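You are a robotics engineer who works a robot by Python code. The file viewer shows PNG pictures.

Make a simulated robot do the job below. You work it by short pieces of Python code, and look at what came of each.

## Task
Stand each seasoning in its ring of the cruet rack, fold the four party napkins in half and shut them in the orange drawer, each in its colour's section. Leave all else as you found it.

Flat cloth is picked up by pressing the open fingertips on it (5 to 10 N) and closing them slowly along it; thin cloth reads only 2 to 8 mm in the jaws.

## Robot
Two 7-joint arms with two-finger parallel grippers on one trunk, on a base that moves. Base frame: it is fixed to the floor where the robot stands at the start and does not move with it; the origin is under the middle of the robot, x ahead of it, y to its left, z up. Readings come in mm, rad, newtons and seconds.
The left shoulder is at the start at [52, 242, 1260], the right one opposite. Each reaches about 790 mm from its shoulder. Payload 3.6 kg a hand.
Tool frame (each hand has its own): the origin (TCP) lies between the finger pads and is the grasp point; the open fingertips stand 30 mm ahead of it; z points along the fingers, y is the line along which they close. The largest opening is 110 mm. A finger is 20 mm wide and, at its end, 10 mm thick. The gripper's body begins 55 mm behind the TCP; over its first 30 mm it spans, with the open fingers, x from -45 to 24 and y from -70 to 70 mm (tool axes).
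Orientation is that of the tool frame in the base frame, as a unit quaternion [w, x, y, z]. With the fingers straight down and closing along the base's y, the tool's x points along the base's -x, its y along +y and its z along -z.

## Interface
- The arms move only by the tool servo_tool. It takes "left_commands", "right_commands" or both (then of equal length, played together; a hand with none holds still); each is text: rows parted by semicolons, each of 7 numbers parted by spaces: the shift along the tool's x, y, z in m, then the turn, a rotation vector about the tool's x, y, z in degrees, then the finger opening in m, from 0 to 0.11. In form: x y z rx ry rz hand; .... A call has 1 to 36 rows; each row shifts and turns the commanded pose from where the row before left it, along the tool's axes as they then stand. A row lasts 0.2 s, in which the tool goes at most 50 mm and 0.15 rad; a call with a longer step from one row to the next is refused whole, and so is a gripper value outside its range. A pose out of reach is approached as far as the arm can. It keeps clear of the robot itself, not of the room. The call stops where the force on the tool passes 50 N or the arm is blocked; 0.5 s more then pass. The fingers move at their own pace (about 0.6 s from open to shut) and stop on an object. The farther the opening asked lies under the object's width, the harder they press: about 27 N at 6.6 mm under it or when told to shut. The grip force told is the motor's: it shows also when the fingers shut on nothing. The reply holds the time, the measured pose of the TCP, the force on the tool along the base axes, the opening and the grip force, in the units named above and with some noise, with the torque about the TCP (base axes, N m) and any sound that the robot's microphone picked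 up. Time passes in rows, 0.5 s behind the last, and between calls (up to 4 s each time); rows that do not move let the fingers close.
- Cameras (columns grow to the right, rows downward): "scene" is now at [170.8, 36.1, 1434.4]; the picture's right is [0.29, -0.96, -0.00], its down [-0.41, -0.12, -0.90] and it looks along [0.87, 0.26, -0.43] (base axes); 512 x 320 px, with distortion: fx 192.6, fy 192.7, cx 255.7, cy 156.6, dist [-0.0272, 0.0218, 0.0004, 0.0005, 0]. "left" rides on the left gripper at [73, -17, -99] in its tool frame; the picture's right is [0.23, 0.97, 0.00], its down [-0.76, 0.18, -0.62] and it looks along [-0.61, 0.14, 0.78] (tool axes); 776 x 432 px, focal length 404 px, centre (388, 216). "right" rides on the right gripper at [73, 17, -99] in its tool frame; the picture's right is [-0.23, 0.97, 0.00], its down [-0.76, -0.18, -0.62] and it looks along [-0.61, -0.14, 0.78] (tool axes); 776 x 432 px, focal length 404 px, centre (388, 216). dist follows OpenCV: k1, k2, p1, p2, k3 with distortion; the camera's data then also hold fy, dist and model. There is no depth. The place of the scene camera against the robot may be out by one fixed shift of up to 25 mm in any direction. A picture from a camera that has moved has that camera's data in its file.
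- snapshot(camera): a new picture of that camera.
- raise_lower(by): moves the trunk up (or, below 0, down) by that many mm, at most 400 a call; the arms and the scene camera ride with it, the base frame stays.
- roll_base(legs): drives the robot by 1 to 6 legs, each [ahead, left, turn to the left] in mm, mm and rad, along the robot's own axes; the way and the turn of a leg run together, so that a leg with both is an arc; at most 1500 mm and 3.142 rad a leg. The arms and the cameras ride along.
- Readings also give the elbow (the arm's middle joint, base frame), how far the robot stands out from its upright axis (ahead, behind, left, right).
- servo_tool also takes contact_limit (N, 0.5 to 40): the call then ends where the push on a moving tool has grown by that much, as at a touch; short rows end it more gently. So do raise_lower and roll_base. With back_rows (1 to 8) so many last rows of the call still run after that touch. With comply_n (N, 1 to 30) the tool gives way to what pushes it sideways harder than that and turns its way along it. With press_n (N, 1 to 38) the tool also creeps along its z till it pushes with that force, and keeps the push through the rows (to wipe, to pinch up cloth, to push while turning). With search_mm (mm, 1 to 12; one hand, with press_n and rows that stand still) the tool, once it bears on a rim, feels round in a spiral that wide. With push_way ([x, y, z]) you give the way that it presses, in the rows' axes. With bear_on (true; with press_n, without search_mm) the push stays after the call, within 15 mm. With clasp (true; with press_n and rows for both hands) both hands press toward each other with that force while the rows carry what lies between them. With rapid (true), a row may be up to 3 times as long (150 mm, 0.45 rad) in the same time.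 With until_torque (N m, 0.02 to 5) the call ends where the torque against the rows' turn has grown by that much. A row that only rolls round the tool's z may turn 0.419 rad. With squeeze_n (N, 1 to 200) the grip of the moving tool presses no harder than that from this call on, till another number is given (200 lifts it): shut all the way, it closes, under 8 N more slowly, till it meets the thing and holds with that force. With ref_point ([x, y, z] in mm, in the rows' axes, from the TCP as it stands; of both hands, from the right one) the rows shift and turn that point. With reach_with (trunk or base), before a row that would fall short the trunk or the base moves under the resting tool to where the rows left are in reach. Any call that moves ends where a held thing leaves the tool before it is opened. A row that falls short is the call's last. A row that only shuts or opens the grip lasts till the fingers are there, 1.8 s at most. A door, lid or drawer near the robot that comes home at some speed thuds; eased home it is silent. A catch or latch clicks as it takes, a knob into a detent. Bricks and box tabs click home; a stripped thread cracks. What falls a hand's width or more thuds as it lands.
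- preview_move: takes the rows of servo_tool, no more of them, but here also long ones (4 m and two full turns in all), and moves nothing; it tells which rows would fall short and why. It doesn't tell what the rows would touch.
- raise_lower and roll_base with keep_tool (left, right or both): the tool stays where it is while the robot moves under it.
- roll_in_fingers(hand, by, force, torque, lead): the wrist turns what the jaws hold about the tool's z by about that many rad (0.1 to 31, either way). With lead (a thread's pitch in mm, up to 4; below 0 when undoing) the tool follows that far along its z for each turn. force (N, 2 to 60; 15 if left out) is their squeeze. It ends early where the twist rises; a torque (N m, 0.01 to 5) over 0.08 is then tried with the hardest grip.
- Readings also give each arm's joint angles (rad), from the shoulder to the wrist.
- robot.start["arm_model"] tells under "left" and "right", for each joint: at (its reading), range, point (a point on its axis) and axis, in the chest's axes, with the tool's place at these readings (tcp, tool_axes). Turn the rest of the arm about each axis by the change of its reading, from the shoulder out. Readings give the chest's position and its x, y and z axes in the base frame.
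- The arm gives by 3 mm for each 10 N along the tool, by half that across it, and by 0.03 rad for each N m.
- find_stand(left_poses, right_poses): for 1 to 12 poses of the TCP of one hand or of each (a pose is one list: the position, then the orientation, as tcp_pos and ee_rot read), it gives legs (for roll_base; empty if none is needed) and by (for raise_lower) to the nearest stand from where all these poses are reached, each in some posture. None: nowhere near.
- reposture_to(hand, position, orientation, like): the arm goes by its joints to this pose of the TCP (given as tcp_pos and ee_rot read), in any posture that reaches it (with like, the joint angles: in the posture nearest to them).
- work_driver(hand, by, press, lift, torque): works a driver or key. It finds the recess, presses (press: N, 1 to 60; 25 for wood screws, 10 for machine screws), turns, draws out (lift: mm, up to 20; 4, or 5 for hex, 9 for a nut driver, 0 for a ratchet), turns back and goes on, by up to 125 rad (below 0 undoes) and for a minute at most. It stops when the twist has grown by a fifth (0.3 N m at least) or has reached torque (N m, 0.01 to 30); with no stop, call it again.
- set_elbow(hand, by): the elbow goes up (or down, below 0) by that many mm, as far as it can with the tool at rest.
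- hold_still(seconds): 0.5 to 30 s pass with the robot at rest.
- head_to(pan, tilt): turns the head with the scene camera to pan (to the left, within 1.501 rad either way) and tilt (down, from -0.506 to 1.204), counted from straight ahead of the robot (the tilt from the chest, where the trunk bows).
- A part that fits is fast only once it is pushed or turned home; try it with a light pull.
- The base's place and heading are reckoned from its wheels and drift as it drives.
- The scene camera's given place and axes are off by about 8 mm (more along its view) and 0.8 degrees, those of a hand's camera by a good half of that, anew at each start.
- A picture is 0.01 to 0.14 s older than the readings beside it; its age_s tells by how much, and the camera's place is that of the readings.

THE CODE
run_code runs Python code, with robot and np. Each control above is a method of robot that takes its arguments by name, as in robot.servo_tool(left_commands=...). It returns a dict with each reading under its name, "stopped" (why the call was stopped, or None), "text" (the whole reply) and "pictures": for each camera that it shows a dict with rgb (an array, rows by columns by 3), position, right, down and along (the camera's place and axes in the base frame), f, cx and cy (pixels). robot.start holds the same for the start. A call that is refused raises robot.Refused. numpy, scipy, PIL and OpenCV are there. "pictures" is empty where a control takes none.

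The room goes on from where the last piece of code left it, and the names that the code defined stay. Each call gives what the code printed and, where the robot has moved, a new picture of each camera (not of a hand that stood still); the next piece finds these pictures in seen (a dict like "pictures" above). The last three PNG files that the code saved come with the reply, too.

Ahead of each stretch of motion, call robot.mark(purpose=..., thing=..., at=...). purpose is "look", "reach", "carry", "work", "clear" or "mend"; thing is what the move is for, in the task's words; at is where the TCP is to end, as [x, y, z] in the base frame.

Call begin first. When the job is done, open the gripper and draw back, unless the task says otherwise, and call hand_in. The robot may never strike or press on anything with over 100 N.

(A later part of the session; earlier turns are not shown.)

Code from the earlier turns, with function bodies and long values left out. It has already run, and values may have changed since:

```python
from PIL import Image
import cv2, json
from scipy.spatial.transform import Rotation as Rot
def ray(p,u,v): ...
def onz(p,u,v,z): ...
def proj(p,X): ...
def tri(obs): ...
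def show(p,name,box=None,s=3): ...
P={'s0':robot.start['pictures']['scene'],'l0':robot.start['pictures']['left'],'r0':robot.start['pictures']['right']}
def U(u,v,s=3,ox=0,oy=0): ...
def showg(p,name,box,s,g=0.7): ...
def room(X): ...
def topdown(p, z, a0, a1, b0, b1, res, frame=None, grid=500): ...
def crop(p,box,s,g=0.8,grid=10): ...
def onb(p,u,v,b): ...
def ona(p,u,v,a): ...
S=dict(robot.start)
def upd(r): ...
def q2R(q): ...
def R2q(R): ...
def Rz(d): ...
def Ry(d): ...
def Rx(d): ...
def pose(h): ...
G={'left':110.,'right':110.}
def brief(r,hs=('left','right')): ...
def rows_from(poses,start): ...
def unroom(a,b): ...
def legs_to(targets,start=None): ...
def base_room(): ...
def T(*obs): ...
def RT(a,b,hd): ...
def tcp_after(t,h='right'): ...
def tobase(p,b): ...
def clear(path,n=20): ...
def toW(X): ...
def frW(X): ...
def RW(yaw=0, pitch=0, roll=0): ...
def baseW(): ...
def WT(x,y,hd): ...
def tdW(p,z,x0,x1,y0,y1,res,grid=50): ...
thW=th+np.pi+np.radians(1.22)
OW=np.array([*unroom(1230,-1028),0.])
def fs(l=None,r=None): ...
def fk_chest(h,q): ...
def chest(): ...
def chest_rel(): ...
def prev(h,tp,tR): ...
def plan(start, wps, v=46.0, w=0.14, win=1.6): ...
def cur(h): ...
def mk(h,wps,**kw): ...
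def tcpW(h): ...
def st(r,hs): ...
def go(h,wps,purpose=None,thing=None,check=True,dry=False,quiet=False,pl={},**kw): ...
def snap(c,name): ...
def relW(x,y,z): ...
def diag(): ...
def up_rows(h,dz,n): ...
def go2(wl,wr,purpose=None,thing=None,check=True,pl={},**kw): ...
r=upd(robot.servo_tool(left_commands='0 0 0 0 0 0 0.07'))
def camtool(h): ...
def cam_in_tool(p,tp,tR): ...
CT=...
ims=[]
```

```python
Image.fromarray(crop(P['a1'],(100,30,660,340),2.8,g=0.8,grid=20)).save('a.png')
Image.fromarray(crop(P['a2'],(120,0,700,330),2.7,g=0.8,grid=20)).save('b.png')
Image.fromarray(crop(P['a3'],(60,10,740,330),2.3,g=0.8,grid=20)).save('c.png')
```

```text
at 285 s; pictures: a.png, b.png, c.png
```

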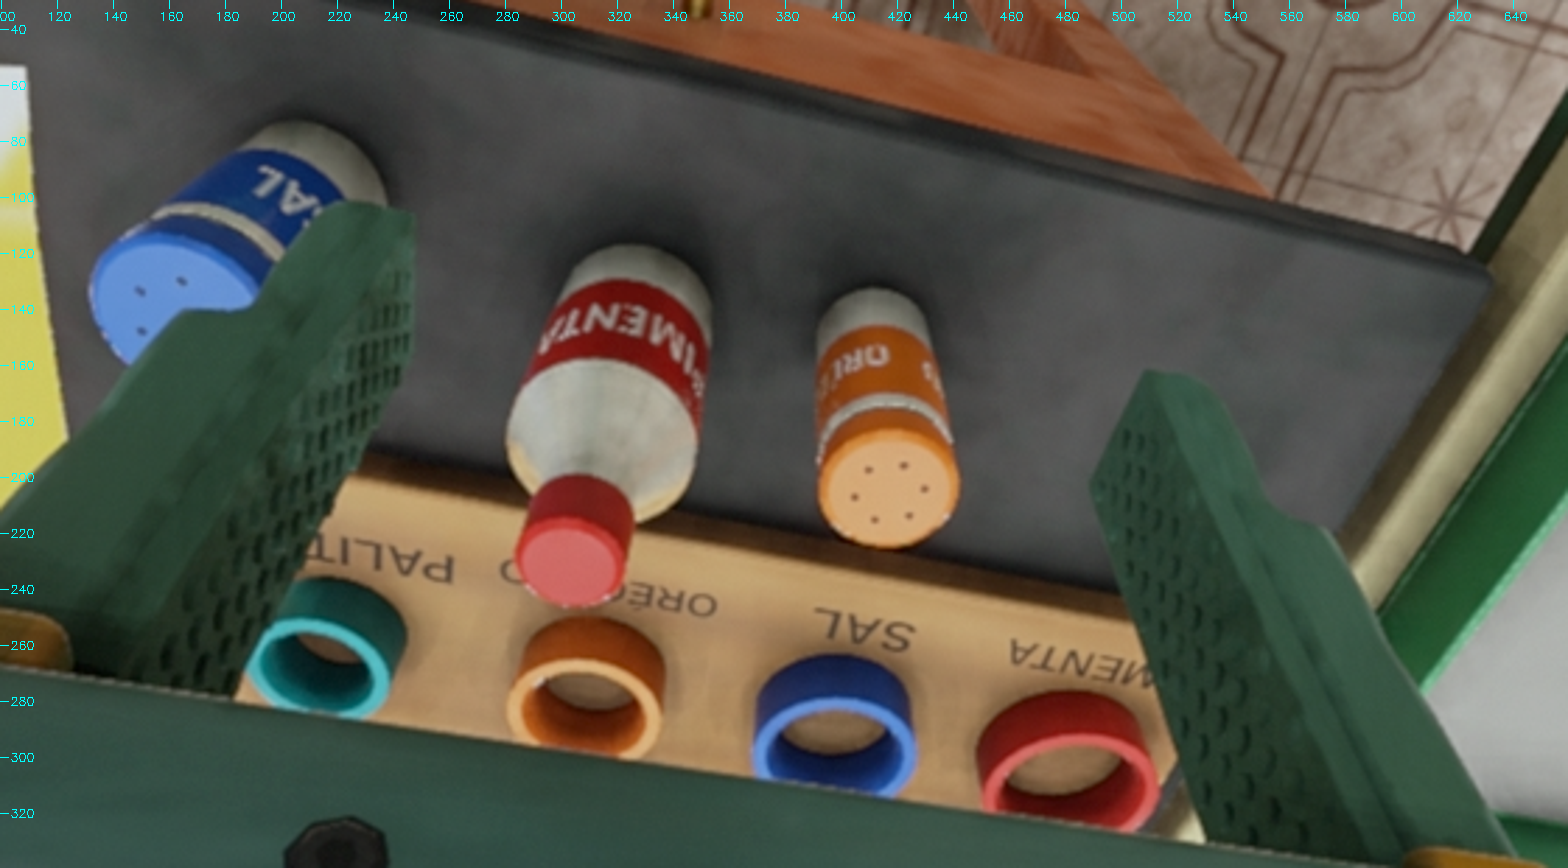

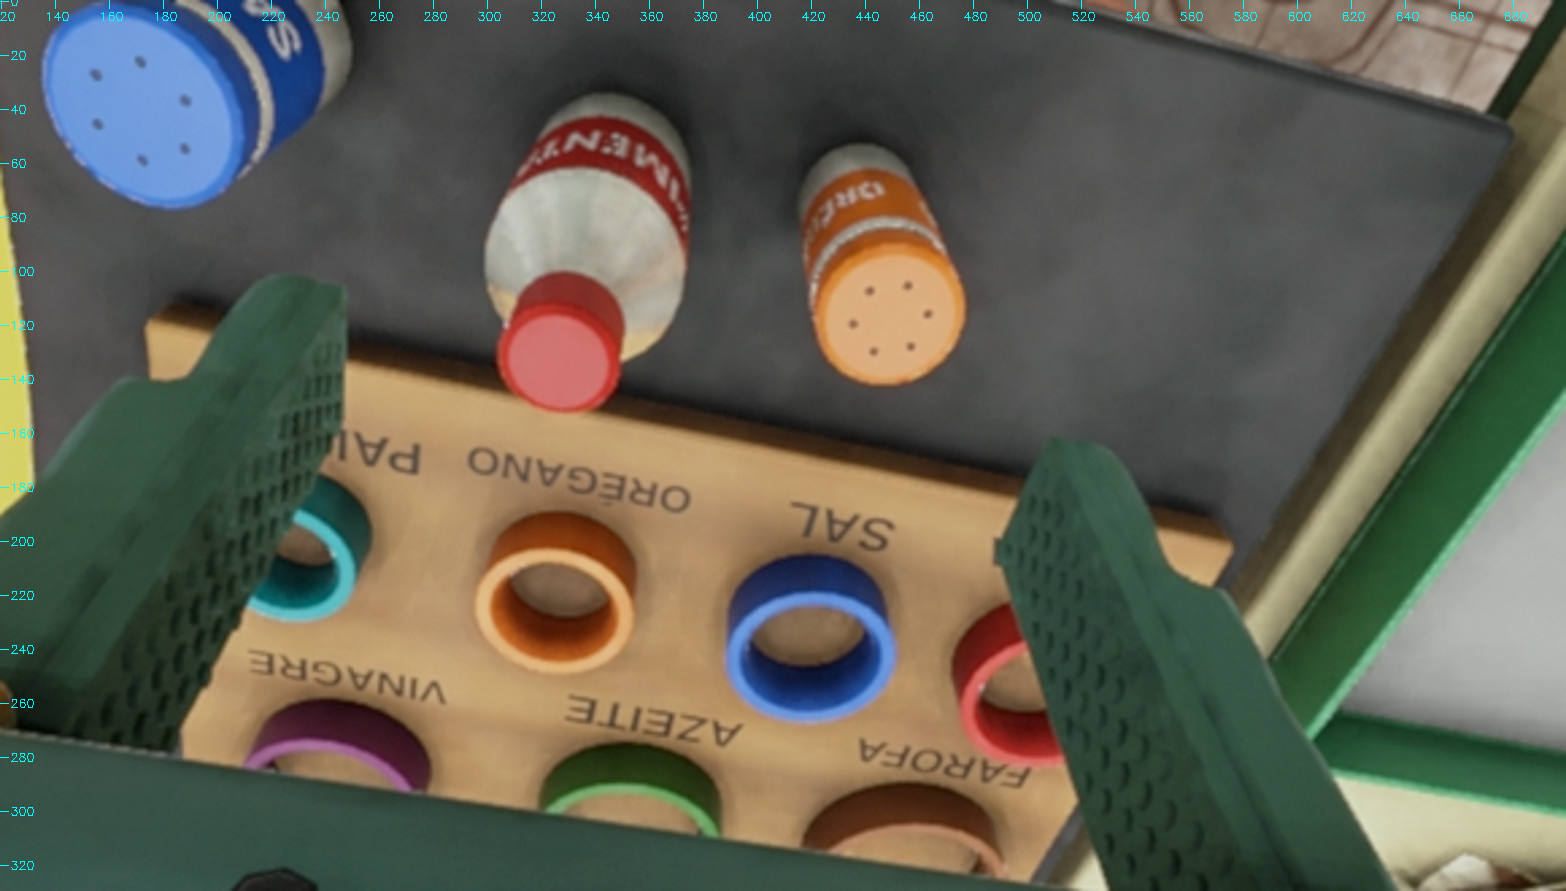

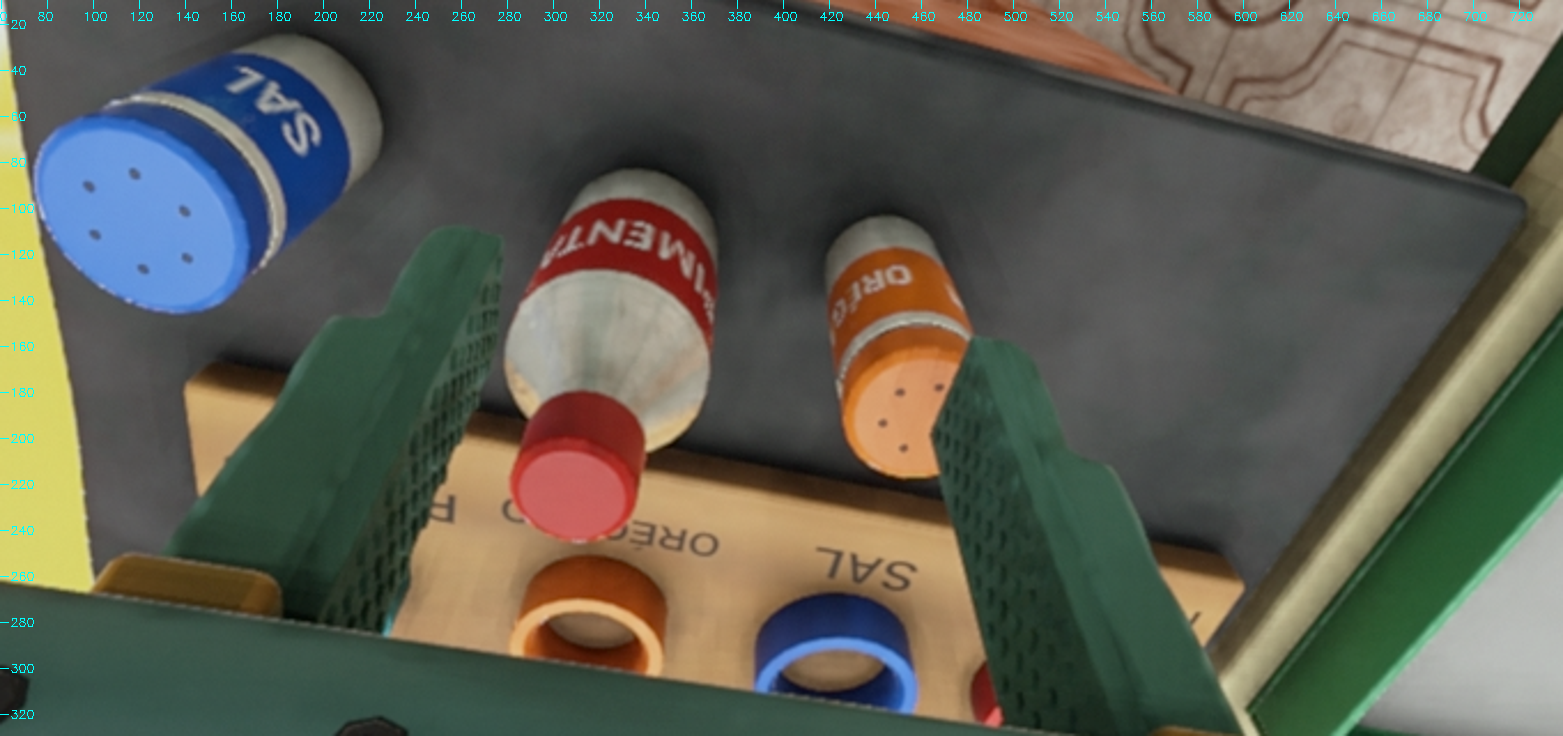

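```python
from scipy.optimize import least_squares
snap('left','a3')
r=upd(robot.hold_still(seconds=0.5)); 
print(cam_in_tool(P['a3'],*pose('left'))['position'], cam_in_tool(snap('right','ra3'),*pose('right'))['position'])
def px(X,Y,x0,y0,s): return (x0+(X+0.5)/s-0.5, y0+(Y+0.5)/s-0.5)
def blob(p,u,v,rad=3):
    g=p['rgb'].astype(float).sum(2)
    for _ in range(3):
        x,y=int(round(u)),int(round(v)); w=g[y-rad:y+rad+1,x-rad:x+rad+1]; d=np.clip(np.percentile(w,65)-w,0,None)**2
        yy,xx=np.mgrid[y-rad:y+rad+1,x-rad:x+rad+1]; u,v=(d*xx).sum()/d.sum(),(d*yy).sum()/d.sum()
    return u,v
OBS=[]
def add(k,f,names,pts,isblob,sig):
    for n,c in zip(names,pts):
        u,v=px(*c,*f)
        if isblob: u,v=blob(P[k],u,v)
        OBS.append((k,n,u,v,sig))
f=(100,30,2.8); add('a1',f,['o1','o2','o3','o4','o5','o6','b1','b2','b3'],[(868,470),(904,465),(925,489),(909,516),(874,519),(854,497),(181,281),(140,291),(142,331)],True,0.25)
add('a1',f,['rc','L','tc'],[(569,565),(815,608),(1493,275)],False,0.7)
f=(120,0,2.7); add('a2',f,['o1','o2','o3','o4','o5','o6','b1','b2','b3','b4','b5','b6'],[(869,291),(908,286),(928,314),(910,346),(873,351),(853,324),(140,62),(96,75),(98,124),(142,160),(185,149),(185,101)],True,0.25)
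add('a2',f,['rc','L','k1','k2','tc'],[(558,360),(791,504),(146,325),(1233,547),(1514,133)],False,0.7)
f=(60,10,2.3); add('a3',f,['o1','o2','o5','o6','b1','b2','b3','b4','b5','b6'],[(900,392),(939,387),(903,448),(882,423),(134,174),(89,186),(95,234),(143,269),(187,258),(184,211)],True,0.25)
add('a3',f,['rc','L','k1','k2','tc'],[(574,491),(816,548),(186,384),(1245,585),(1528,209)],False,0.7)
FING={'left':[(110,-1,10,215.7,99.8),(110,-1,-10,217.5,150),(110,1,10,534.7,166.8),(110,1,-10,512.5,207.5),(89.8,-1,10,247.3,105.5),(89.8,1,10,509.3,161.5),(70.4,-1,10,277.8,112),(70.4,1,10,483.5,155.5),(70.4,1,-10,464.3,198.5)]}
CT['left']['position']=np.array([73.3,-17.,-99.]); CT['right']['position']=np.array([73.3,17.,-99.])
def corr(p,c,dp=None):
    q=dict(p); M=np.stack([p['right'],p['down'],p['along']],1); M2=M@Rot.from_rotvec(np.radians(c[3:6])).as_matrix()
    q['position']=p['position']+M@c[:3]+(0 if dp is None else dp); q['right'],q['down'],q['along']=M2.T; return q
CAL={'left':np.zeros(6),'right':np.zeros(6),'scene':np.zeros(6)}
def bundle(h,OBS,fing):
    ks=sorted({o[0] for o in OBS}); ns=sorted({o[1] for o in OBS})
    X0=[tri([(P[o[0]],o[2],o[3]) for o in OBS if o[1]==n])[0] for n in ns]
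    def res(x):
        c=x[:6]; e=x[6:9]; dp=x[9:9+3*len(ks)].reshape(-1,3); X=x[9+3*len(ks):].reshape(-1,3)
        cams={k:corr(P[k],c,dp[i]) for i,k in enumerate(ks)}; ct=corr(CT[h],c)
        out=[c[:3]/[3.5,3.5,5],c[3:]/0.45,e/[0.7,0.7,0.5],dp.ravel()/0.6]
        for k,n,u,v,s in OBS: out.append((proj(cams[k],X[ns.index(n)])[0]-[u,v])/s)
        for w,sg,xx,u,v in fing: out.append((proj(ct,[np.sign(xx)*(10+e[0]),sg*(w/2+e[1]),30+e[2]])[0]-[u,v])/0.7)
        return np.concatenate(out)
    s=least_squares(res,np.concatenate([np.zeros(9+3*len(ks)),np.ravel(X0)]),loss='soft_l1',f_scale=2)
    cov=np.linalg.inv(s.jac.T@s.jac); sd=np.sqrt(np.diag(cov))
    np.set_printoptions(precision=2,suppress=True)
    print('cal',s.x[:6],'sd',sd[:6],'e',s.x[6:9],'rms',np.sqrt(np.mean(s.fun**2))); print({k:s.x[9+3*i:12+3*i] for i,k in enumerate(ks)})
    np.set_printoptions(precision=1,suppress=True)
    X=s.x[9+3*len(ks):].reshape(-1,3)
    return s.x[:6],{n:X[i] for i,n in enumerate(ns)},{k:s.x[9+3*i:12+3*i] for i,k in enumerate(ks)}
CAL['left'],PT,DP=bundle('left',OBS,FING['left'])
for n in PT: print(n,toW(PT[n]))
```

```text
[ 71.4 -17.2 -98.3] [ 74.5  17.7 -96.3]
cal [2.14 0.24 3.78 0.39 0.49 0.04] sd [1.01 1.03 1.28 0.38 0.36 0.13] e [-0.45  0.82 -0.03] rms 0.5430382262027409
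{'a1': array([ 0.6 , -0.8 , -0.71]), 'a2': array([0.13, 0.72, 0.62]), 'a3': array([-0.81,  0.04,  0.06])}
L [122.7 298.4 804.7]
b1 [ 26.  150.2 864.4]
b2 [ 30.1 142.3 864.2]
b3 [ 38.8 141.8 864. ]
b4 [ 43.2 149.6 864.8]
b5 [ 39.3 157.2 864.6]
b6 [ 30.8 157.6 864.4]
k1 [111.7 118.9 799.8]
k2 [107.1 430.9 803.6]
o1 [ 35.8 287.3 864.8]
o2 [ 33.  294.2 864.9]
o3 [ 37.6 300.1 864.9]
o4 [ 44.9 299.  865.1]
o5 [ 47.8 292.1 864.7]
o6 [ 43.1 286.2 864.8]
rc [ 48.5 231.6 898.4]
tc [-13.3 448.8 786.6]
at 286 s; pictures: scene
```

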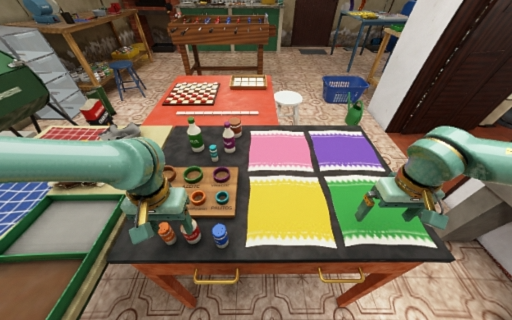

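```python
for i in range(8):
    r=upd(robot.hold_still(seconds=0.5)); p=snap('left','tmp')
    print(r['time_s'],tcpW('left'),tcpW('right'),baseW(),'cam',toW(p['position']),np.round(blob(p,*[o[2:4] for o in OBS if o[0]=='a3' and o[1]=='b3'][0],4),2))
```

```text
286.2 [ 19.2 252.7 920.7] [  50.8 -260.9  920.4] [-356.4   64.2    0. ] cam [ -47.7  237.6 1022.7] [102.7 115.5]
286.7 [ 19.2 252.7 920.7] [  50.8 -260.9  920.4] [-356.4   64.2    0. ] cam [ -47.7  237.5 1022.7] [102.7 115.6]
287.2 [ 19.2 252.7 920.7] [  50.8 -260.9  920.4] [-356.4   64.2    0. ] cam [ -47.7  237.5 1022.7] [102.7 115.6]
287.8 [ 19.3 252.6 920.7] [  50.8 -260.9  920.4] [-356.4   64.2    0. ] cam [ -47.7  237.5 1022.7] [102.7 115.6]
288.3 [ 19.3 252.6 920.7] [  50.9 -261.   920.4] [-356.4   64.2    0. ] cam [ -47.7  237.5 1022.7] [102.7 115.6]
288.8 [ 19.3 252.6 920.7] [  50.9 -261.   920.4] [-356.4   64.2    0. ] cam [ -47.7  237.5 1022.7] [102.7 115.6]
289.3 [ 19.2 252.7 920.7] [  50.9 -261.   920.4] [-356.4   64.2    0. ] cam [ -47.7  237.5 1022.7] [102.7 115.6]
289.8 [ 19.3 252.6 920.7] [  50.9 -261.   920.4] [-356.4   64.2    0. ] cam [ -47.7  237.5 1022.7] [102.7 115.6]
at 290 s; pictures: scene
```

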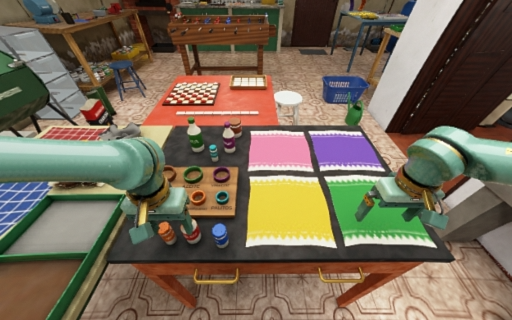

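```python
P['a4']=P['tmp']
def C(k,h='left'): return corr(P[k],CAL[h],DP.get(k))
for n in ['o1','o2','o5','o6','b1','b2','b3','b4','b5','b6']:
    u,v=proj(corr(P['a4'],CAL['left']),PT[n])[0]; u2,v2=blob(P['a4'],u,v,4); print(n,round(u2-u,1),round(v2-v,1),end=' | '); OBS.append(('a4',n,u2,v2,0.25))
print()
CAL['left'],PT,DP=bundle('left',OBS,FING['left'])
from scipy.ndimage import map_coordinates, gaussian_filter, gaussian_filter1d
def circ(c,n=72,arc=(0,360)):
    a=np.radians(np.linspace(arc[0],arc[1],n,endpoint=False)); X=np.stack([c[0]+c[3]*np.cos(a),c[1]+c[3]*np.sin(a),np.full(n,float(c[2]))],1)
    return Rz(np.degrees(thW)).apply(X)+OW
def edges(p,c,rng=3,n=72,arc=(0,360),thr=6):
    uv=proj(p,circ(c,n,arc)); c2=list(c); c2[3]+=0.5; t=proj(p,circ(c,n,(arc[0]+0.5,arc[1]+0.5)))-uv
    nr=np.stack([t[:,1],-t[:,0]],1); nr/=np.linalg.norm(nr,axis=1)[:,None]
    s=np.arange(-rng-1,rng+1.01,0.25); pts=uv[:,None,:]+s[None,:,None]*nr[:,None,:]
    im=p['rgb'].astype(float); val=np.stack([map_coordinates(im[...,k],[pts[...,1],pts[...,0]],order=1,mode='nearest') for k in range(3)],-1)
    g=np.linalg.norm(gaussian_filter1d(val,3,axis=1,order=1),axis=2)*4; g[:,:4]=0; g[:,-4:]=0
    i=g.argmax(1); ok=(g.max(1)>thr)&(i>4)&(i<len(s)-5)&(uv[:,0]>2)&(uv[:,0]<773)&(uv[:,1]>2)
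    return uv+s[i][:,None]*nr,nr,ok
def fitc(views,c0,free=(0,1,2,3),rng=(4,2,1.5),n=72):
    # views: list of (cam, arc); c0=[x,y,z,r] in W
    c=np.array(c0,float); free=list(free)
    for rg in rng:
        E=[edges(p,c,rg,n,arc) for p,arc in views]
        def res(x):
            cc=c.copy(); cc[free]=x
            return np.concatenate([((proj(p,circ(cc,n,arc))-e)*nr).sum(1)[ok] for (p,arc),(e,nr,ok) in zip(views,E)])
        s=least_squares(res,c[free],loss='cauchy',f_scale=0.4); c[free]=s.x
    return c,round(float(np.median(np.abs(s.fun))),2),len(s.fun)
def over(p,cs,box,s,g=0.8):
    im=crop(p,box,s,g,grid=20)
    for c in cs:
        uv=(proj(p,circ(c,36))-box[:2]+0.5)*s
        for u in uv: cv2.circle(im,(int(u[0]),int(u[1])),1,(255,0,255),-1)
    return im
A_=(0,360)
oc=np.mean([toW(PT['o%d'%i]) for i in range(1,7)],0); bc=np.mean([toW(PT['b%d'%i]) for i in range(1,7)],0); print('orange top',oc,'blue top',bc,'red top',toW(PT['rc']))
for n,pa,pb in [('orange',(585,712),(554,610)),('blue',(834,752),(810,656))]:
    X,e=tri([(C('a1'),*px(*pa,100,30,2.8)),(C('a2'),*px(*pb,120,0,2.7))]); X=toW(X); print(n,X,e)
RING={}
ro=fitc([(C('a1'),A_),(C('a2'),A_)],[158,238,825,17.5]); print(ro)
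```

```text
o1 -0.5 -2.2 | o2 5.9 2.1 | o5 -0.4 -2.4 | o6 -0.4 -2.2 | b1 1.9 -1.9 | b2 1.9 -2.1 | b3 2.0 -2.1 | b4 1.9 -2.1 | b5 1.7 -2.2 | b6 1.4 -2.2 | 
cal [2.17 0.37 3.79 0.45 0.48 0.04] sd [0.97 1.   1.29 0.37 0.34 0.12] e [-0.46  0.82 -0.03] rms 2.3697267080198383
{'a1': array([ 0.88, -0.62, -0.85]), 'a2': array([0.12, 0.69, 0.5 ]), 'a3': array([-0.74,  0.09, -0.47]), 'a4': array([-0.21, -0.14,  0.81])}
orange top [ 40.9 293.5 863.2] blue top [ 35.2 149.  862.6] red top [ 49.1 231.6 896.9]
orange [163.4 237.7 821.5] [0.1, 0.1]
blue [163.  314.6 821.3] [0.1, 0.1]
(array([162. , 237.8, 825. ,  18.1]), 0.03, 135)
at 290 s; pictures: none, as the robot has not moved
```

```python
OBS=[o for o in OBS if not(o[0]=='a4' and o[1]=='o2')]
CAL['left'],PT,DP=bundle('left',OBS,FING['left'])
oc=np.mean([toW(PT['o%d'%i]) for i in range(1,7)],0); bc=np.mean([toW(PT['b%d'%i]) for i in range(1,7)],0); rc=toW(PT['rc']); print('orange top',oc,'blue top',bc,'red top',rc,'L',toW(PT['L']),toW(PT['k1']),toW(PT['k2']),toW(PT['tc']))
V=[(C('a1'),A_),(C('a2'),A_)]
R_in={}; R_out={}
for n,c0,ri in [('teal',(163,160),15),('orange',(163.4,237.7),18),('blue',(163,314.6),21.5),('red',(163,392),23)]:
    R_in[n]=fitc(V,[*c0,821.5,ri],rng=(3,2,1.5)); R_out[n]=fitc(V,[*R_in[n][0][:3],R_in[n][0][3]+4],rng=(2,1.5)); print(n,R_in[n],R_out[n])
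V4=[(C(k),A_) for k in('a1','a2','a4')]
caps={n:fitc(V4,[*c[:2],c[2]-1.5,r_],rng=(3,2,1.5)) for n,c,r_ in[('orange',oc,15),('blue',bc,18.5),('red',rc,10.5)]}; print(caps)
foot={n:fitc([(C(k),(120,240)) for k in('a1','a2','a4')],[*caps[n][0][:2],787,r_],free=(2,),rng=(6,3,2),n=30) for n,r_ in[('orange',15.5),('blue',19),('red',21)]}; print(foot)
cs=[v[0] for d in(R_in,R_out,caps,foot) for v in d.values()]
Image.fromarray(over(C('a2'),cs,np.array((120,0,700,330)),2.7)).save('a.png')
Image.fromarray(over(C('a1'),cs,np.array((100,30,660,340)),2.8)).save('b.png')
```

```text
cal [2.14 0.41 3.79 0.46 0.49 0.05] sd [0.97 1.   1.29 0.37 0.34 0.12] e [-0.46  0.82 -0.03] rms 0.5417947491500004
{'a1': array([ 0.88, -0.59, -0.86]), 'a2': array([0.07, 0.69, 0.48]), 'a3': array([-0.78,  0.1 , -0.53]), 'a4': array([-0.12, -0.17,  0.95])}
orange top [ 41.  293.6 862.9] blue top [ 35.3 148.9 862.4] red top [ 49.2 231.5 896.7] L [124.  298.8 802.2] [112.9 117.8 797.1] [108.2 432.6 801. ] [-13.2 450.5 784. ]
teal (array([163.2, 161.4, 824. ,  15.6]), 0.23, 128) (array([164.1, 161. , 822.7,  20.1]), 0.08, 109)
orange (array([162.1, 237.8, 824.7,  18.1]), 0.23, 135) (array([162.7, 237.8, 823.9,  22.5]), 0.02, 127)
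blue (array([160.7, 313.7, 825.9,  20.5]), 0.21, 127) (array([161.5, 314.1, 825. ,  25.1]), 0.02, 123)
red (array([159.7, 389.4, 826.6,  23. ]), 0.23, 94) (array([158.7, 388.9, 827.6,  27.5]), 0.22, 87)
{'orange': (array([ 41. , 293.5, 861.9,  15. ]), 0.24, 195), 'blue': (array([ 35.5, 148.8, 860.9,  17.5]), 0.04, 176), 'red': (array([ 49.7, 231.5, 896.4,  10.4]), 0.27, 208)}
{'orange': (array([ 41. , 293.5, 790.5,  15.5]), 0.24, 90), 'blue': (array([ 35.5, 148.8, 791.7,  19. ]), 0.25, 58), 'red': (array([ 49.7, 231.5, 790.2,  21. ]), 0.26, 90)}
at 290 s; pictures: a.png, b.png
```

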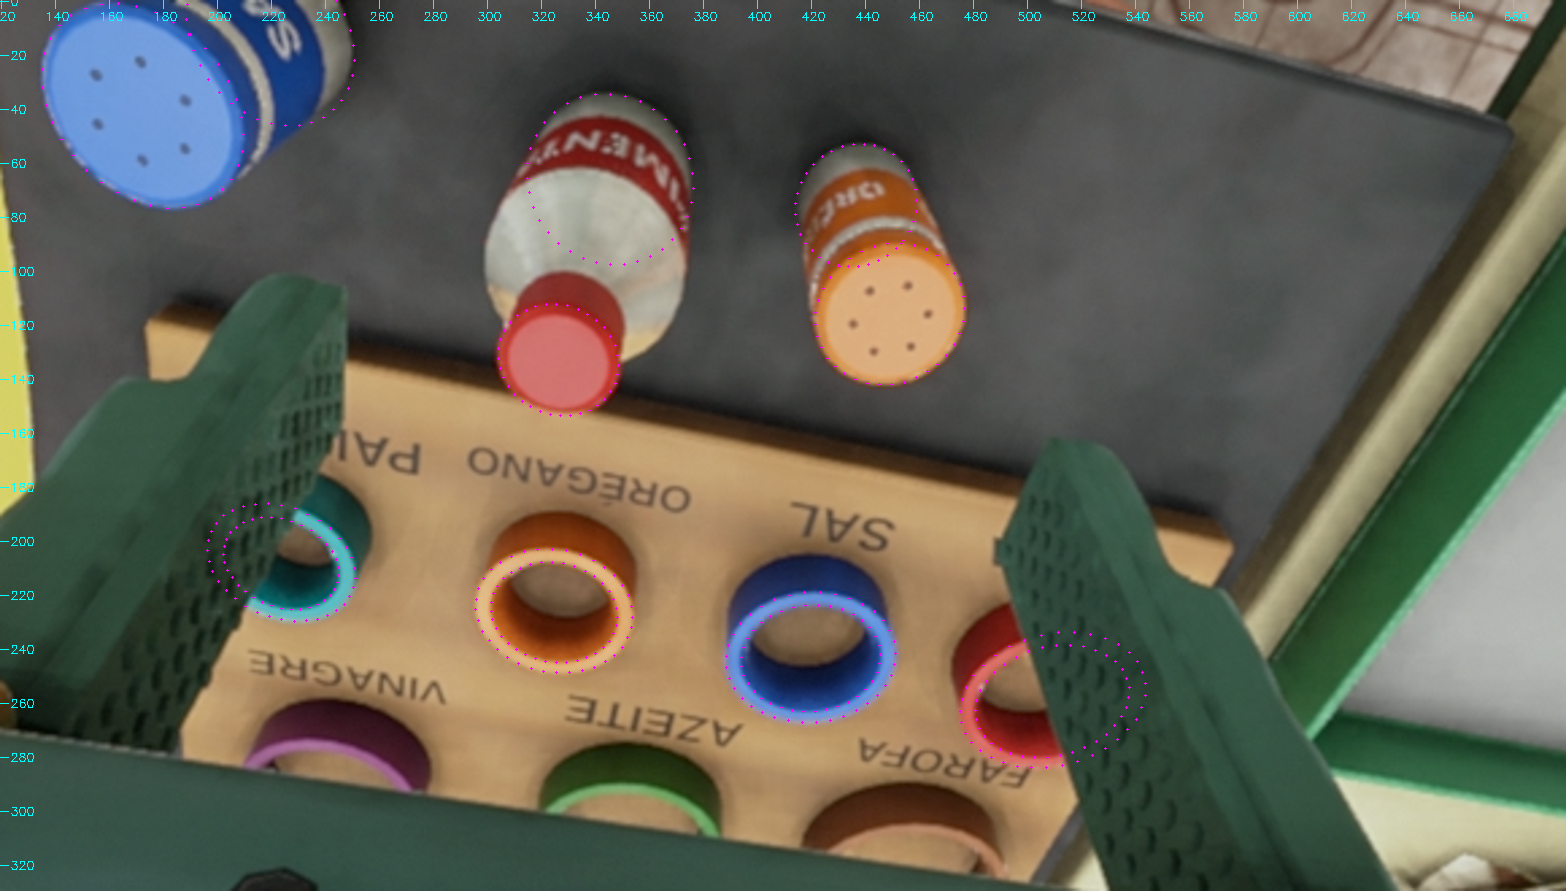

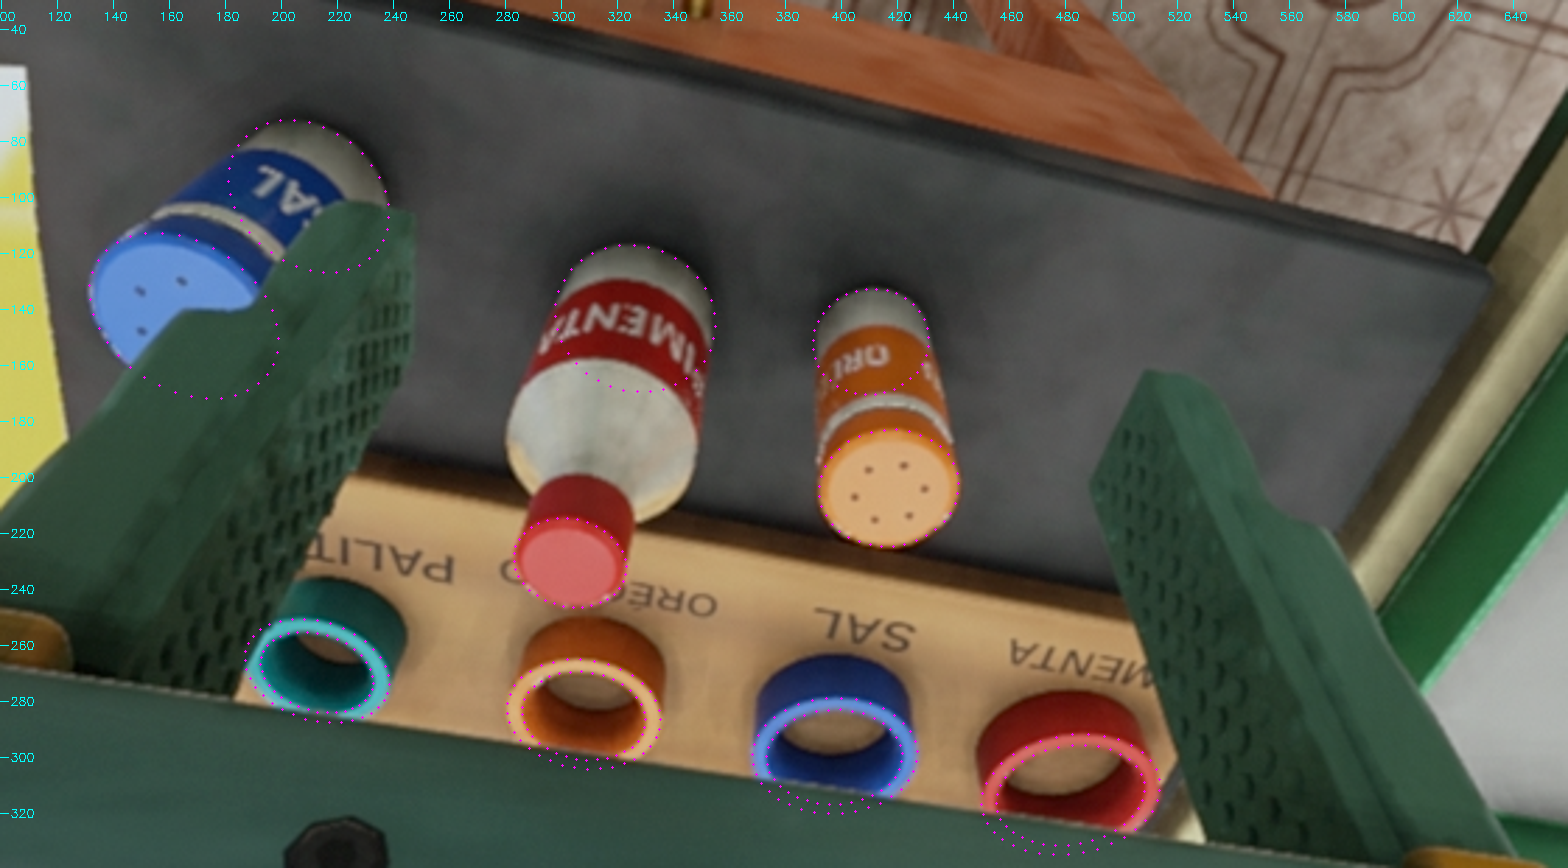

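```python
DROP=57.
def seq(h,parts):
    # parts: ('m',wps[,plan options]) | ('g',opening) | ('w',n)
    p,R=pose(h); g=G[h]; ps=[]; c=(p,R,g)
    for pt in parts:
        if pt[0]=='m':
            wps=[(frW(w_[0]) if w_[0] is not None else None,*w_[1:]) for w_ in pt[1]]
            new=plan(c,wps,**(pt[2] if len(pt)>2 else {}))
        elif pt[0]=='g': new=[(c[0],c[1],g_) for g_ in np.atleast_1d(pt[1])]
        else: new=[c]*pt[1]
        ps+=new; c=ps[-1]
    return ps,rows_from(ps,(p,R))
def run(purpose,thing,left=None,right=None,dry=False,settle=0.8,at=None,**kw):
    Q={h:seq(h,v) for h,v in(('left',left),('right',right)) if v}
    n=max(len(v[1]) for v in Q.values()); cmd={}
    for h,(ps,rows) in Q.items(): cmd[h+'_commands']=';'.join(rows+['0 0 0 0 0 0 %.4f'%(ps[-1][2]/1000)]*(n-len(rows)))
    assert n<=36,n
    t=robot.preview_move(**cmd)['text']
    if dry: print(n,'rows:',t); return Q
    if 'every row is in reach' not in t: print('NOT MOVED:',t); raise RuntimeError('reach')
    h0=list(Q)[0]; robot.mark(purpose=purpose,thing=thing,at=[float(x) for x in (frW(at) if at is not None else Q[h0][0][-1][0]-[0,0,DROP])])
    t0=S['time_s']; r=upd(robot.servo_tool(**cmd,**kw))
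    for h in Q: G[h]=Q[h][0][-1][2]
    print(n,'rows, %.1f s'%(r['time_s']-t0),'|',r['stopped'])
    known=set(robot.start.keys())|{'stops so far'}
    for l in r['text'].split('\n'):
        if l.split(':')[0] not in known and 'joints allow' not in l and 'stopped in row' not in l: print('  >>',l)
    if settle: r2=upd(robot.hold_still(seconds=settle)); st(r2,['left','right'])
    return r
run('reach','oregano (orange seasoning)',left=[('m',[([25,255,975],RW(),70),([45,290,995],None,None)]),('g',50),('w',3),('m',[([50,295,985],None,None,3)])])
robot.mark(purpose='clear',thing='idle right hand',at=[float(x) for x in frW([-150,-300,950])])
r=upd(robot.reposture_to(hand='right',position=[float(x) for x in frW([-150,-300,1007])],orientation=R2q(RW()),like=S['right_joint angles'])); st(r,['left','right'])
r=upd(robot.hold_still(seconds=0.6)); st(r,['left','right']); snap('left','b1')
```

```text
14 rows, 4.2 s | stopped in row 14 (left hand): the arm was blocked; the commanded pose is now the measured one
t 294.8 stopped: None baseW [-356.4   64.2    0. ]
  left W [ 41.7 291.9 928.3] yaw,roll,pitch [ 0.2 -0.5 -1.1] F [0.2 0.5 0. ] w 50.1 gf 0.1 
    q [1.716, 0.916, -1.922, 2.056, 1.927, -1.529, 1.593] elbW [ -91.8  535.1 1263. ]
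  right W [  46.7 -260.4  864.2] yaw,roll,pitch [ 0.2  0.7 -0.1] F [-0.4 -0.3 -0.7] w 109.9 gf 0.1 
    q [1.529, 1.1, -1.904, 1.925, -2.176, 1.379, -2.662] elbW [-144.1 -446.6 1228. ]
  >> left_mean force: [-0.16, -0.22, 0.08]
  >> right_mean force: [0.29, -0.05, -0.2]
Traceback (most recent call last):
  File "code49", line 33, in <module>
    r=upd(robot.reposture_to(hand='right',position=[float(x) for x in frW([-150,-300,1007])],orientation=R2q(RW()),like=S['right_joint angles'])); st(r,['left','right'])
          ~~~~~~~~~~~~~~~~~~^^^^^^^^^^^^^^^^^^^^^^^^^^^^^^^^^^^^^^^^^^^^^^^^^^^^^^^^^^^^^^^^^^^^^^^^^^^^^^^^^^^^^^^^^^^^^^^^^^^^^^^^^^^^^^^^^^^^
Refused: it found no way there; nothing moved
at 295 s; pictures: scene, right, left
```

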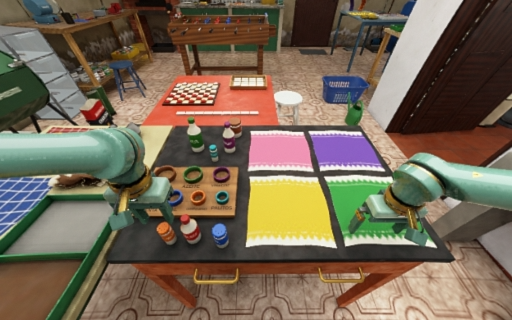

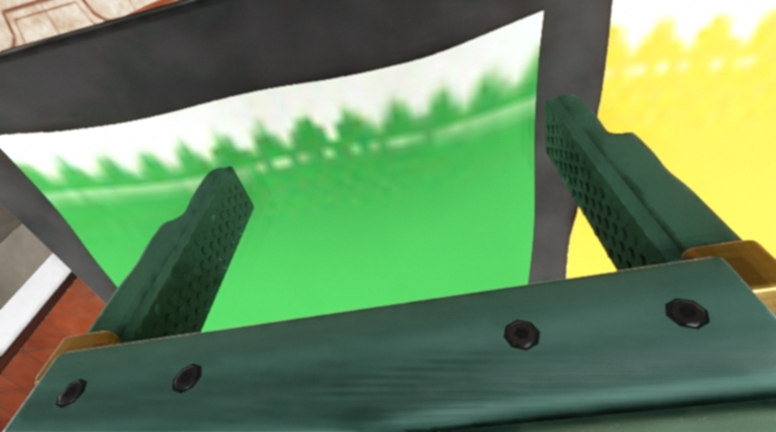

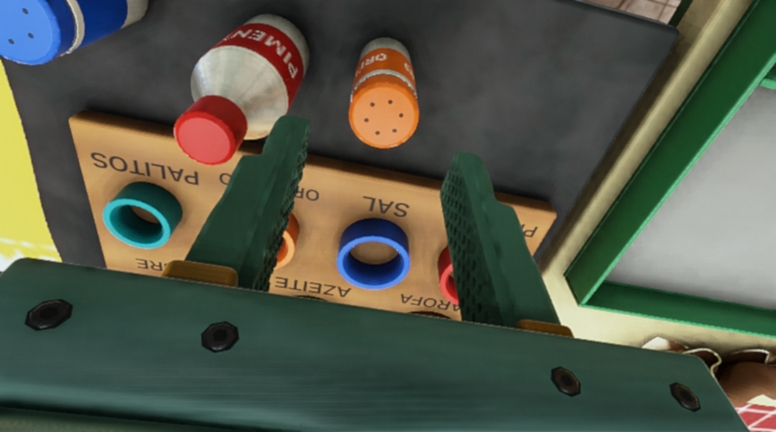

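```python
snap('left','b1'); snap('right','rb1')
def track(k,names,h='left',rad=4,sig=0.25):
    for n in names:
        u,v=proj(corr(P[k],CAL[h]),PT[n])[0]
        if not(8<u<768 and 8<v<300): continue
        u2,v2=blob(P[k],u,v,rad); print(n,round(u2-u,1),round(v2-v,1),end=' | '); OBS.append((k,n,u2,v2,sig))
    print()
track('b1',['o1','o2','o3','o4','o5','o6','b3','b4','b5','b6'])
Image.fromarray(over(C('b1'),cs,np.array((0,0,700,330)),2.2)).save('a.png')
V=[(C('b1'),A_)]
for n in('teal','blue'): print(n,fitc(V,R_in[n][0],free=(0,1)),R_in[n][0])
for n in('orange','red'): print(n,fitc(V,caps[n][0],free=(0,1)),caps[n][0])
```

```text
o1 -1.9 0.2 | o2 -1.8 0.1 | o3 -1.8 0.1 | o4 -1.6 0.3 | o5 -1.7 0.4 | o6 -1.8 0.3 | b4 -5.5 -0.6 | b5 -5.5 -0.7 | b6 -5.7 -1.1 | 
teal (array([164.3, 159.3, 824. ,  15.6]), 0.25, 72) [163.2 161.4 824.   15.6]
blue (array([161.7, 313.2, 825.9,  20.5]), 0.25, 72) [160.7 313.7 825.9  20.5]
orange (array([ 41.3, 292.9, 861.9,  15. ]), 0.23, 70) [ 41.  293.5 861.9  15. ]
red (array([ 49.8, 230.1, 896.4,  10.4]), 0.28, 71) [ 49.7 231.5 896.4  10.4]
at 295 s; pictures: a.png
```

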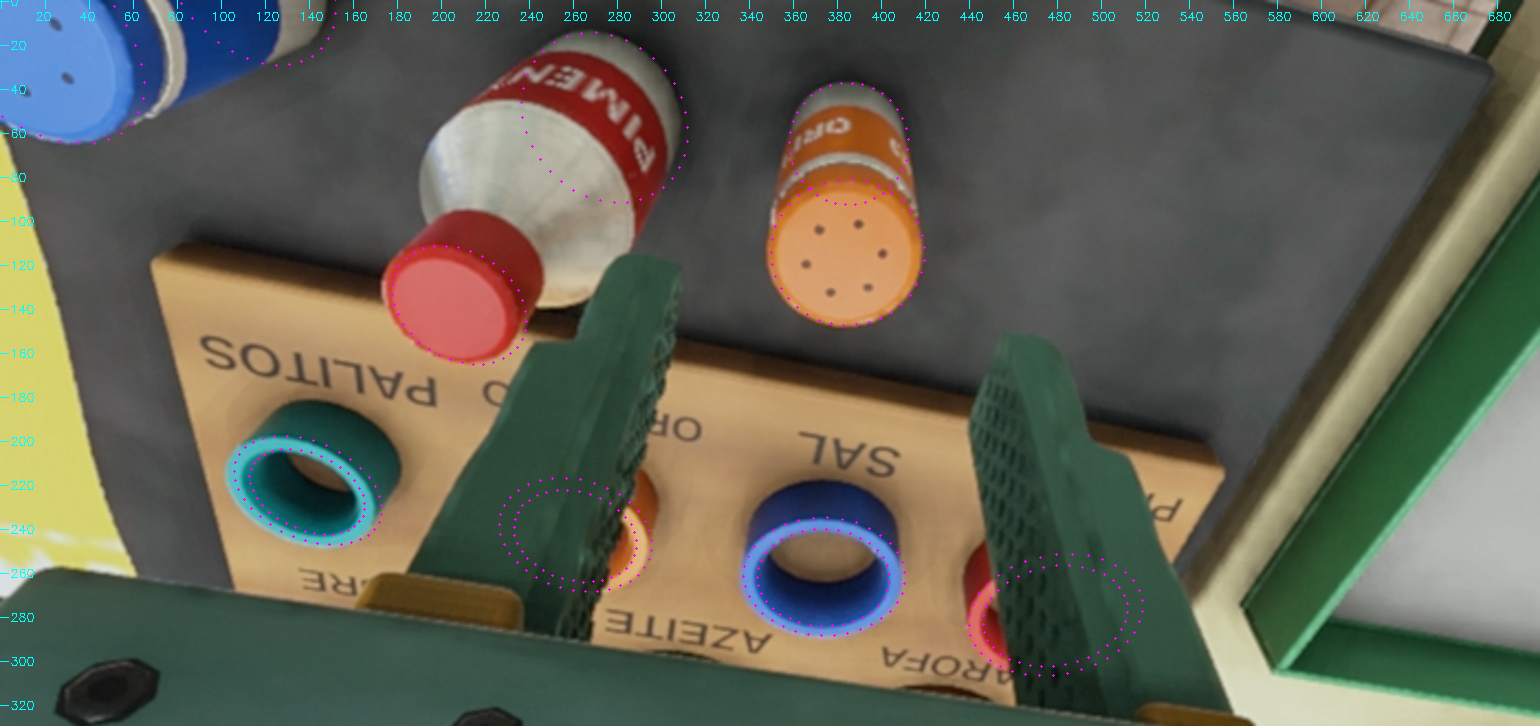

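```python
OBS+= [('b1','rc',*px(451,307,0,0,2.2),0.7),('b1','k1',*px(150,265,0,0,2.2),0.7),('b1','k2',*px(1225,472,0,0,2.2),0.7),('b1','L',*px(798,433,0,0,2.2),0.7),('b1','tc',*px(1495,72,0,0,2.2),0.7)]
SIG={'a2':2.0,'a3':2.0}
def bundle(h,OBS,fing):
    ks=sorted({o[0] for o in OBS}); ns=sorted({o[1] for o in OBS})
    X0=[tri([(P[o[0]],o[2],o[3]) for o in OBS if o[1]==n])[0] for n in ns]; sg_=np.array([SIG.get(k,0.3) for k in ks])[:,None]
    def res(x):
        c=x[:6]; e=x[6:9]; dp=x[9:9+3*len(ks)].reshape(-1,3); X=x[9+3*len(ks):].reshape(-1,3)
        cams={k:corr(P[k],c,dp[i]) for i,k in enumerate(ks)}; ct=corr(CT[h],c)
        out=[c[:3]/[3.5,3.5,5],c[3:]/0.45,e/[0.7,0.7,0.5],(dp/sg_).ravel()]
        for k,n,u,v,s in OBS: out.append((proj(cams[k],X[ns.index(n)])[0]-[u,v])/s)
        for w,sg,xx,u,v in fing: out.append((proj(ct,[np.sign(xx)*(10+e[0]),sg*(w/2+e[1]),30+e[2]])[0]-[u,v])/0.7)
        return np.concatenate(out)
    s=least_squares(res,np.concatenate([np.zeros(9+3*len(ks)),np.ravel(X0)]),loss='soft_l1',f_scale=2)
    cov=np.linalg.inv(s.jac.T@s.jac); sd=np.sqrt(np.diag(cov))
    np.set_printoptions(precision=2,suppress=True)
    print('cal',s.x[:6],'sd',sd[:6],'e',s.x[6:9],'rms',np.sqrt(np.mean(s.fun**2))); print({k:s.x[9+3*i:12+3*i] for i,k in enumerate(ks)})
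    np.set_printoptions(precision=1,suppress=True)
    X=s.x[9+3*len(ks):].reshape(-1,3)
    return s.x[:6],{n:X[i] for i,n in enumerate(ns)},{k:s.x[9+3*i:12+3*i] for i,k in enumerate(ks)}
CAL['left'],PT,DP=bundle('left',OBS,FING['left'])
oc=np.mean([toW(PT['o%d'%i]) for i in range(1,7)],0); bc=np.mean([toW(PT['b%d'%i]) for i in range(1,7)],0); rc=toW(PT['rc']); print('orange top',oc,'blue top',bc,'red top',rc,'L',toW(PT['L']),toW(PT['k1']),toW(PT['k2']),toW(PT['tc']))
V=[(C(k),A_) for k in('a1','a2','b1')]
for n in R_in:
    R_in[n]=fitc(V if n in('teal','blue') else V[:2],R_in[n][0],rng=(3,2,1.5)); print(n,R_in[n])
V4=[(C(k),A_) for k in('a1','a2','a4','b1')]
caps={n:fitc(V4,caps[n][0],rng=(3,2,1.5)) for n in caps}; print(caps)
foot={n:fitc([(C(k),(120,240)) for k in('a1','a2','a4','b1')],[*caps[n][0][:2],787,r_],free=(2,),rng=(6,3,2),n=30) for n,r_ in[('orange',15),('blue',17.5),('red',20)]}; print(foot)
```

```text
cal [ 1.12 -0.03  3.71  0.3   0.85  0.13] sd [0.79 0.79 1.29 0.28 0.28 0.12] e [-0.44  0.85 -0.01] rms 0.6794033300587344
{'a1': array([ 0.27, -0.04, -0.35]), 'a2': array([-0.21,  1.38,  0.98]), 'a3': array([-0.99,  0.44,  0.3 ]), 'a4': array([-0.35,  0.17,  1.76]), 'b1': array([ 0.08, -0.17, -0.33])}
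orange top [ 40.3 292.9 865.2] blue top [ 35.  149.3 863.8] red top [ 48.6 231.1 898.2] L [121.2 298.  807.3] [109.  121.5 804.5] [106.4 430.8 805.4] [-13.8 449.4 787.5]
teal (array([160.9, 162.6, 827. ,  15.5]), 0.25, 203)
orange (array([160.7, 238.1, 827. ,  18. ]), 0.22, 135)
blue (array([159.3, 313.6, 828.6,  20.4]), 0.24, 200)
red (array([157.4, 388.3, 830.4,  22.9]), 0.21, 92)
{'orange': (array([ 40.4, 293. , 863.8,  15. ]), 0.24, 265), 'blue': (array([ 35. , 149.3, 862.4,  17.4]), 0.22, 203), 'red': (array([ 48.5, 231.1, 898.5,  10.3]), 0.45, 277)}
{'orange': (array([ 40.4, 293. , 792.2,  15. ]), 0.5, 120), 'blue': (array([ 35. , 149.3, 790.3,  17.5]), 0.25, 62), 'red': (array([ 48.5, 231.1, 791.2,  20. ]), 0.49, 120)}
at 295 s; pictures: none, as the robot has not moved
```

```python
PARK=[-110,-420,1050]
gx,gy,gz=40.4,293.0,863.
run('carry','oregano (orange seasoning)',
    left=[('m',[([gx,gy,915],RW(),48,12),([gx,gy,gz],None,None,14)]),('w',1),('g',0),('m',[([gx,gy,950],None,None,25),([169,240,988],None,None,35)])],
    right=[('m',[([40,-270,950],RW(),110,30),(PARK,RW(),110,30)])],squeeze_n=20)
snap('left','c1'); show(P['c1'],'a.png',(150,0,600,330),3)
```

```text
NOT MOVED: right hand would fall short: row 8, 9, 10, 11, 12, 13 (row 8: joint 3, 7 at its end (1 is at the shoulder); short by 17.0 mm and 0.0 rad; another posture of the arm reaches the last pose; with reach_with the robot looks for a place from which the rows are in reach)
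Traceback (most recent call last):
  File "code52", line 4, in <module>
    run('carry','oregano (orange seasoning)',
    ~~~^^^^^^^^^^^^^^^^^^^^^^^^^^^^^^^^^^^^^^
  File "code49", line 21, in run
    if 'every row is in reach' not in t: print('NOT MOVED:',t); raise RuntimeError('reach')
                                                                ^^^^^^^^^^^^^^^^^^^^^^^^^^^
RuntimeError: reach
at 295 s; pictures: scene
```

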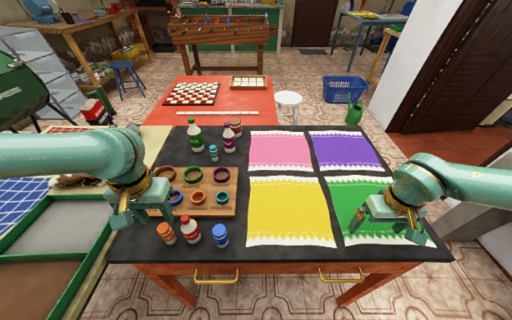

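```python
PARK=[-110,-420,1050]; RPARK=RW(-55)
run('carry','oregano (orange seasoning)',
    left=[('m',[([gx,gy,915],RW(),48,12),([gx,gy,gz],None,None,14)]),('w',1),('g',0),('m',[([gx,gy,950],None,None,25),([169,240,988],None,None,35)])],
    right=[('m',[([40,-280,950],RW(-15),110,30),(PARK,RPARK,110,30)])],squeeze_n=20)
snap('left','c1'); show(P['c1'],'a.png',(150,0,600,330),3)
```

```text
19 rows, 4.6 s | stopped in row 19 (left hand): the arm was blocked; the commanded pose is now the measured one
t 300.2 stopped: None baseW [-356.4   64.2    0. ]
  left W [165.7 238.1 932.3] yaw,roll,pitch [-0.9 -0.2 -0.2] F [ 0.6 -0.4 -1. ] w 29.3 gf 16.1 
    q [1.658, 0.559, -1.82, 1.482, 2.061, -1.576, 1.372] elbW [ -28.4  445.2 1252.9]
  right W [-114.2 -418.2 1011. ] yaw,roll,pitch [-57.1   0.7  -1.1] F [ 0.8 -0.5 -0.1] w 109.9 gf 0.0 
    q [1.854, 1.965, -1.707, 2.262, -2.248, 2.011, -2.517] elbW [-396.1 -479.9 1238.2]
  >> left_mean force: [0.09, 0.18, -0.24]
  >> right_mean force: [-0.04, -0.27, -0.1]
at 300 s; pictures: scene, right, left, a.png
```

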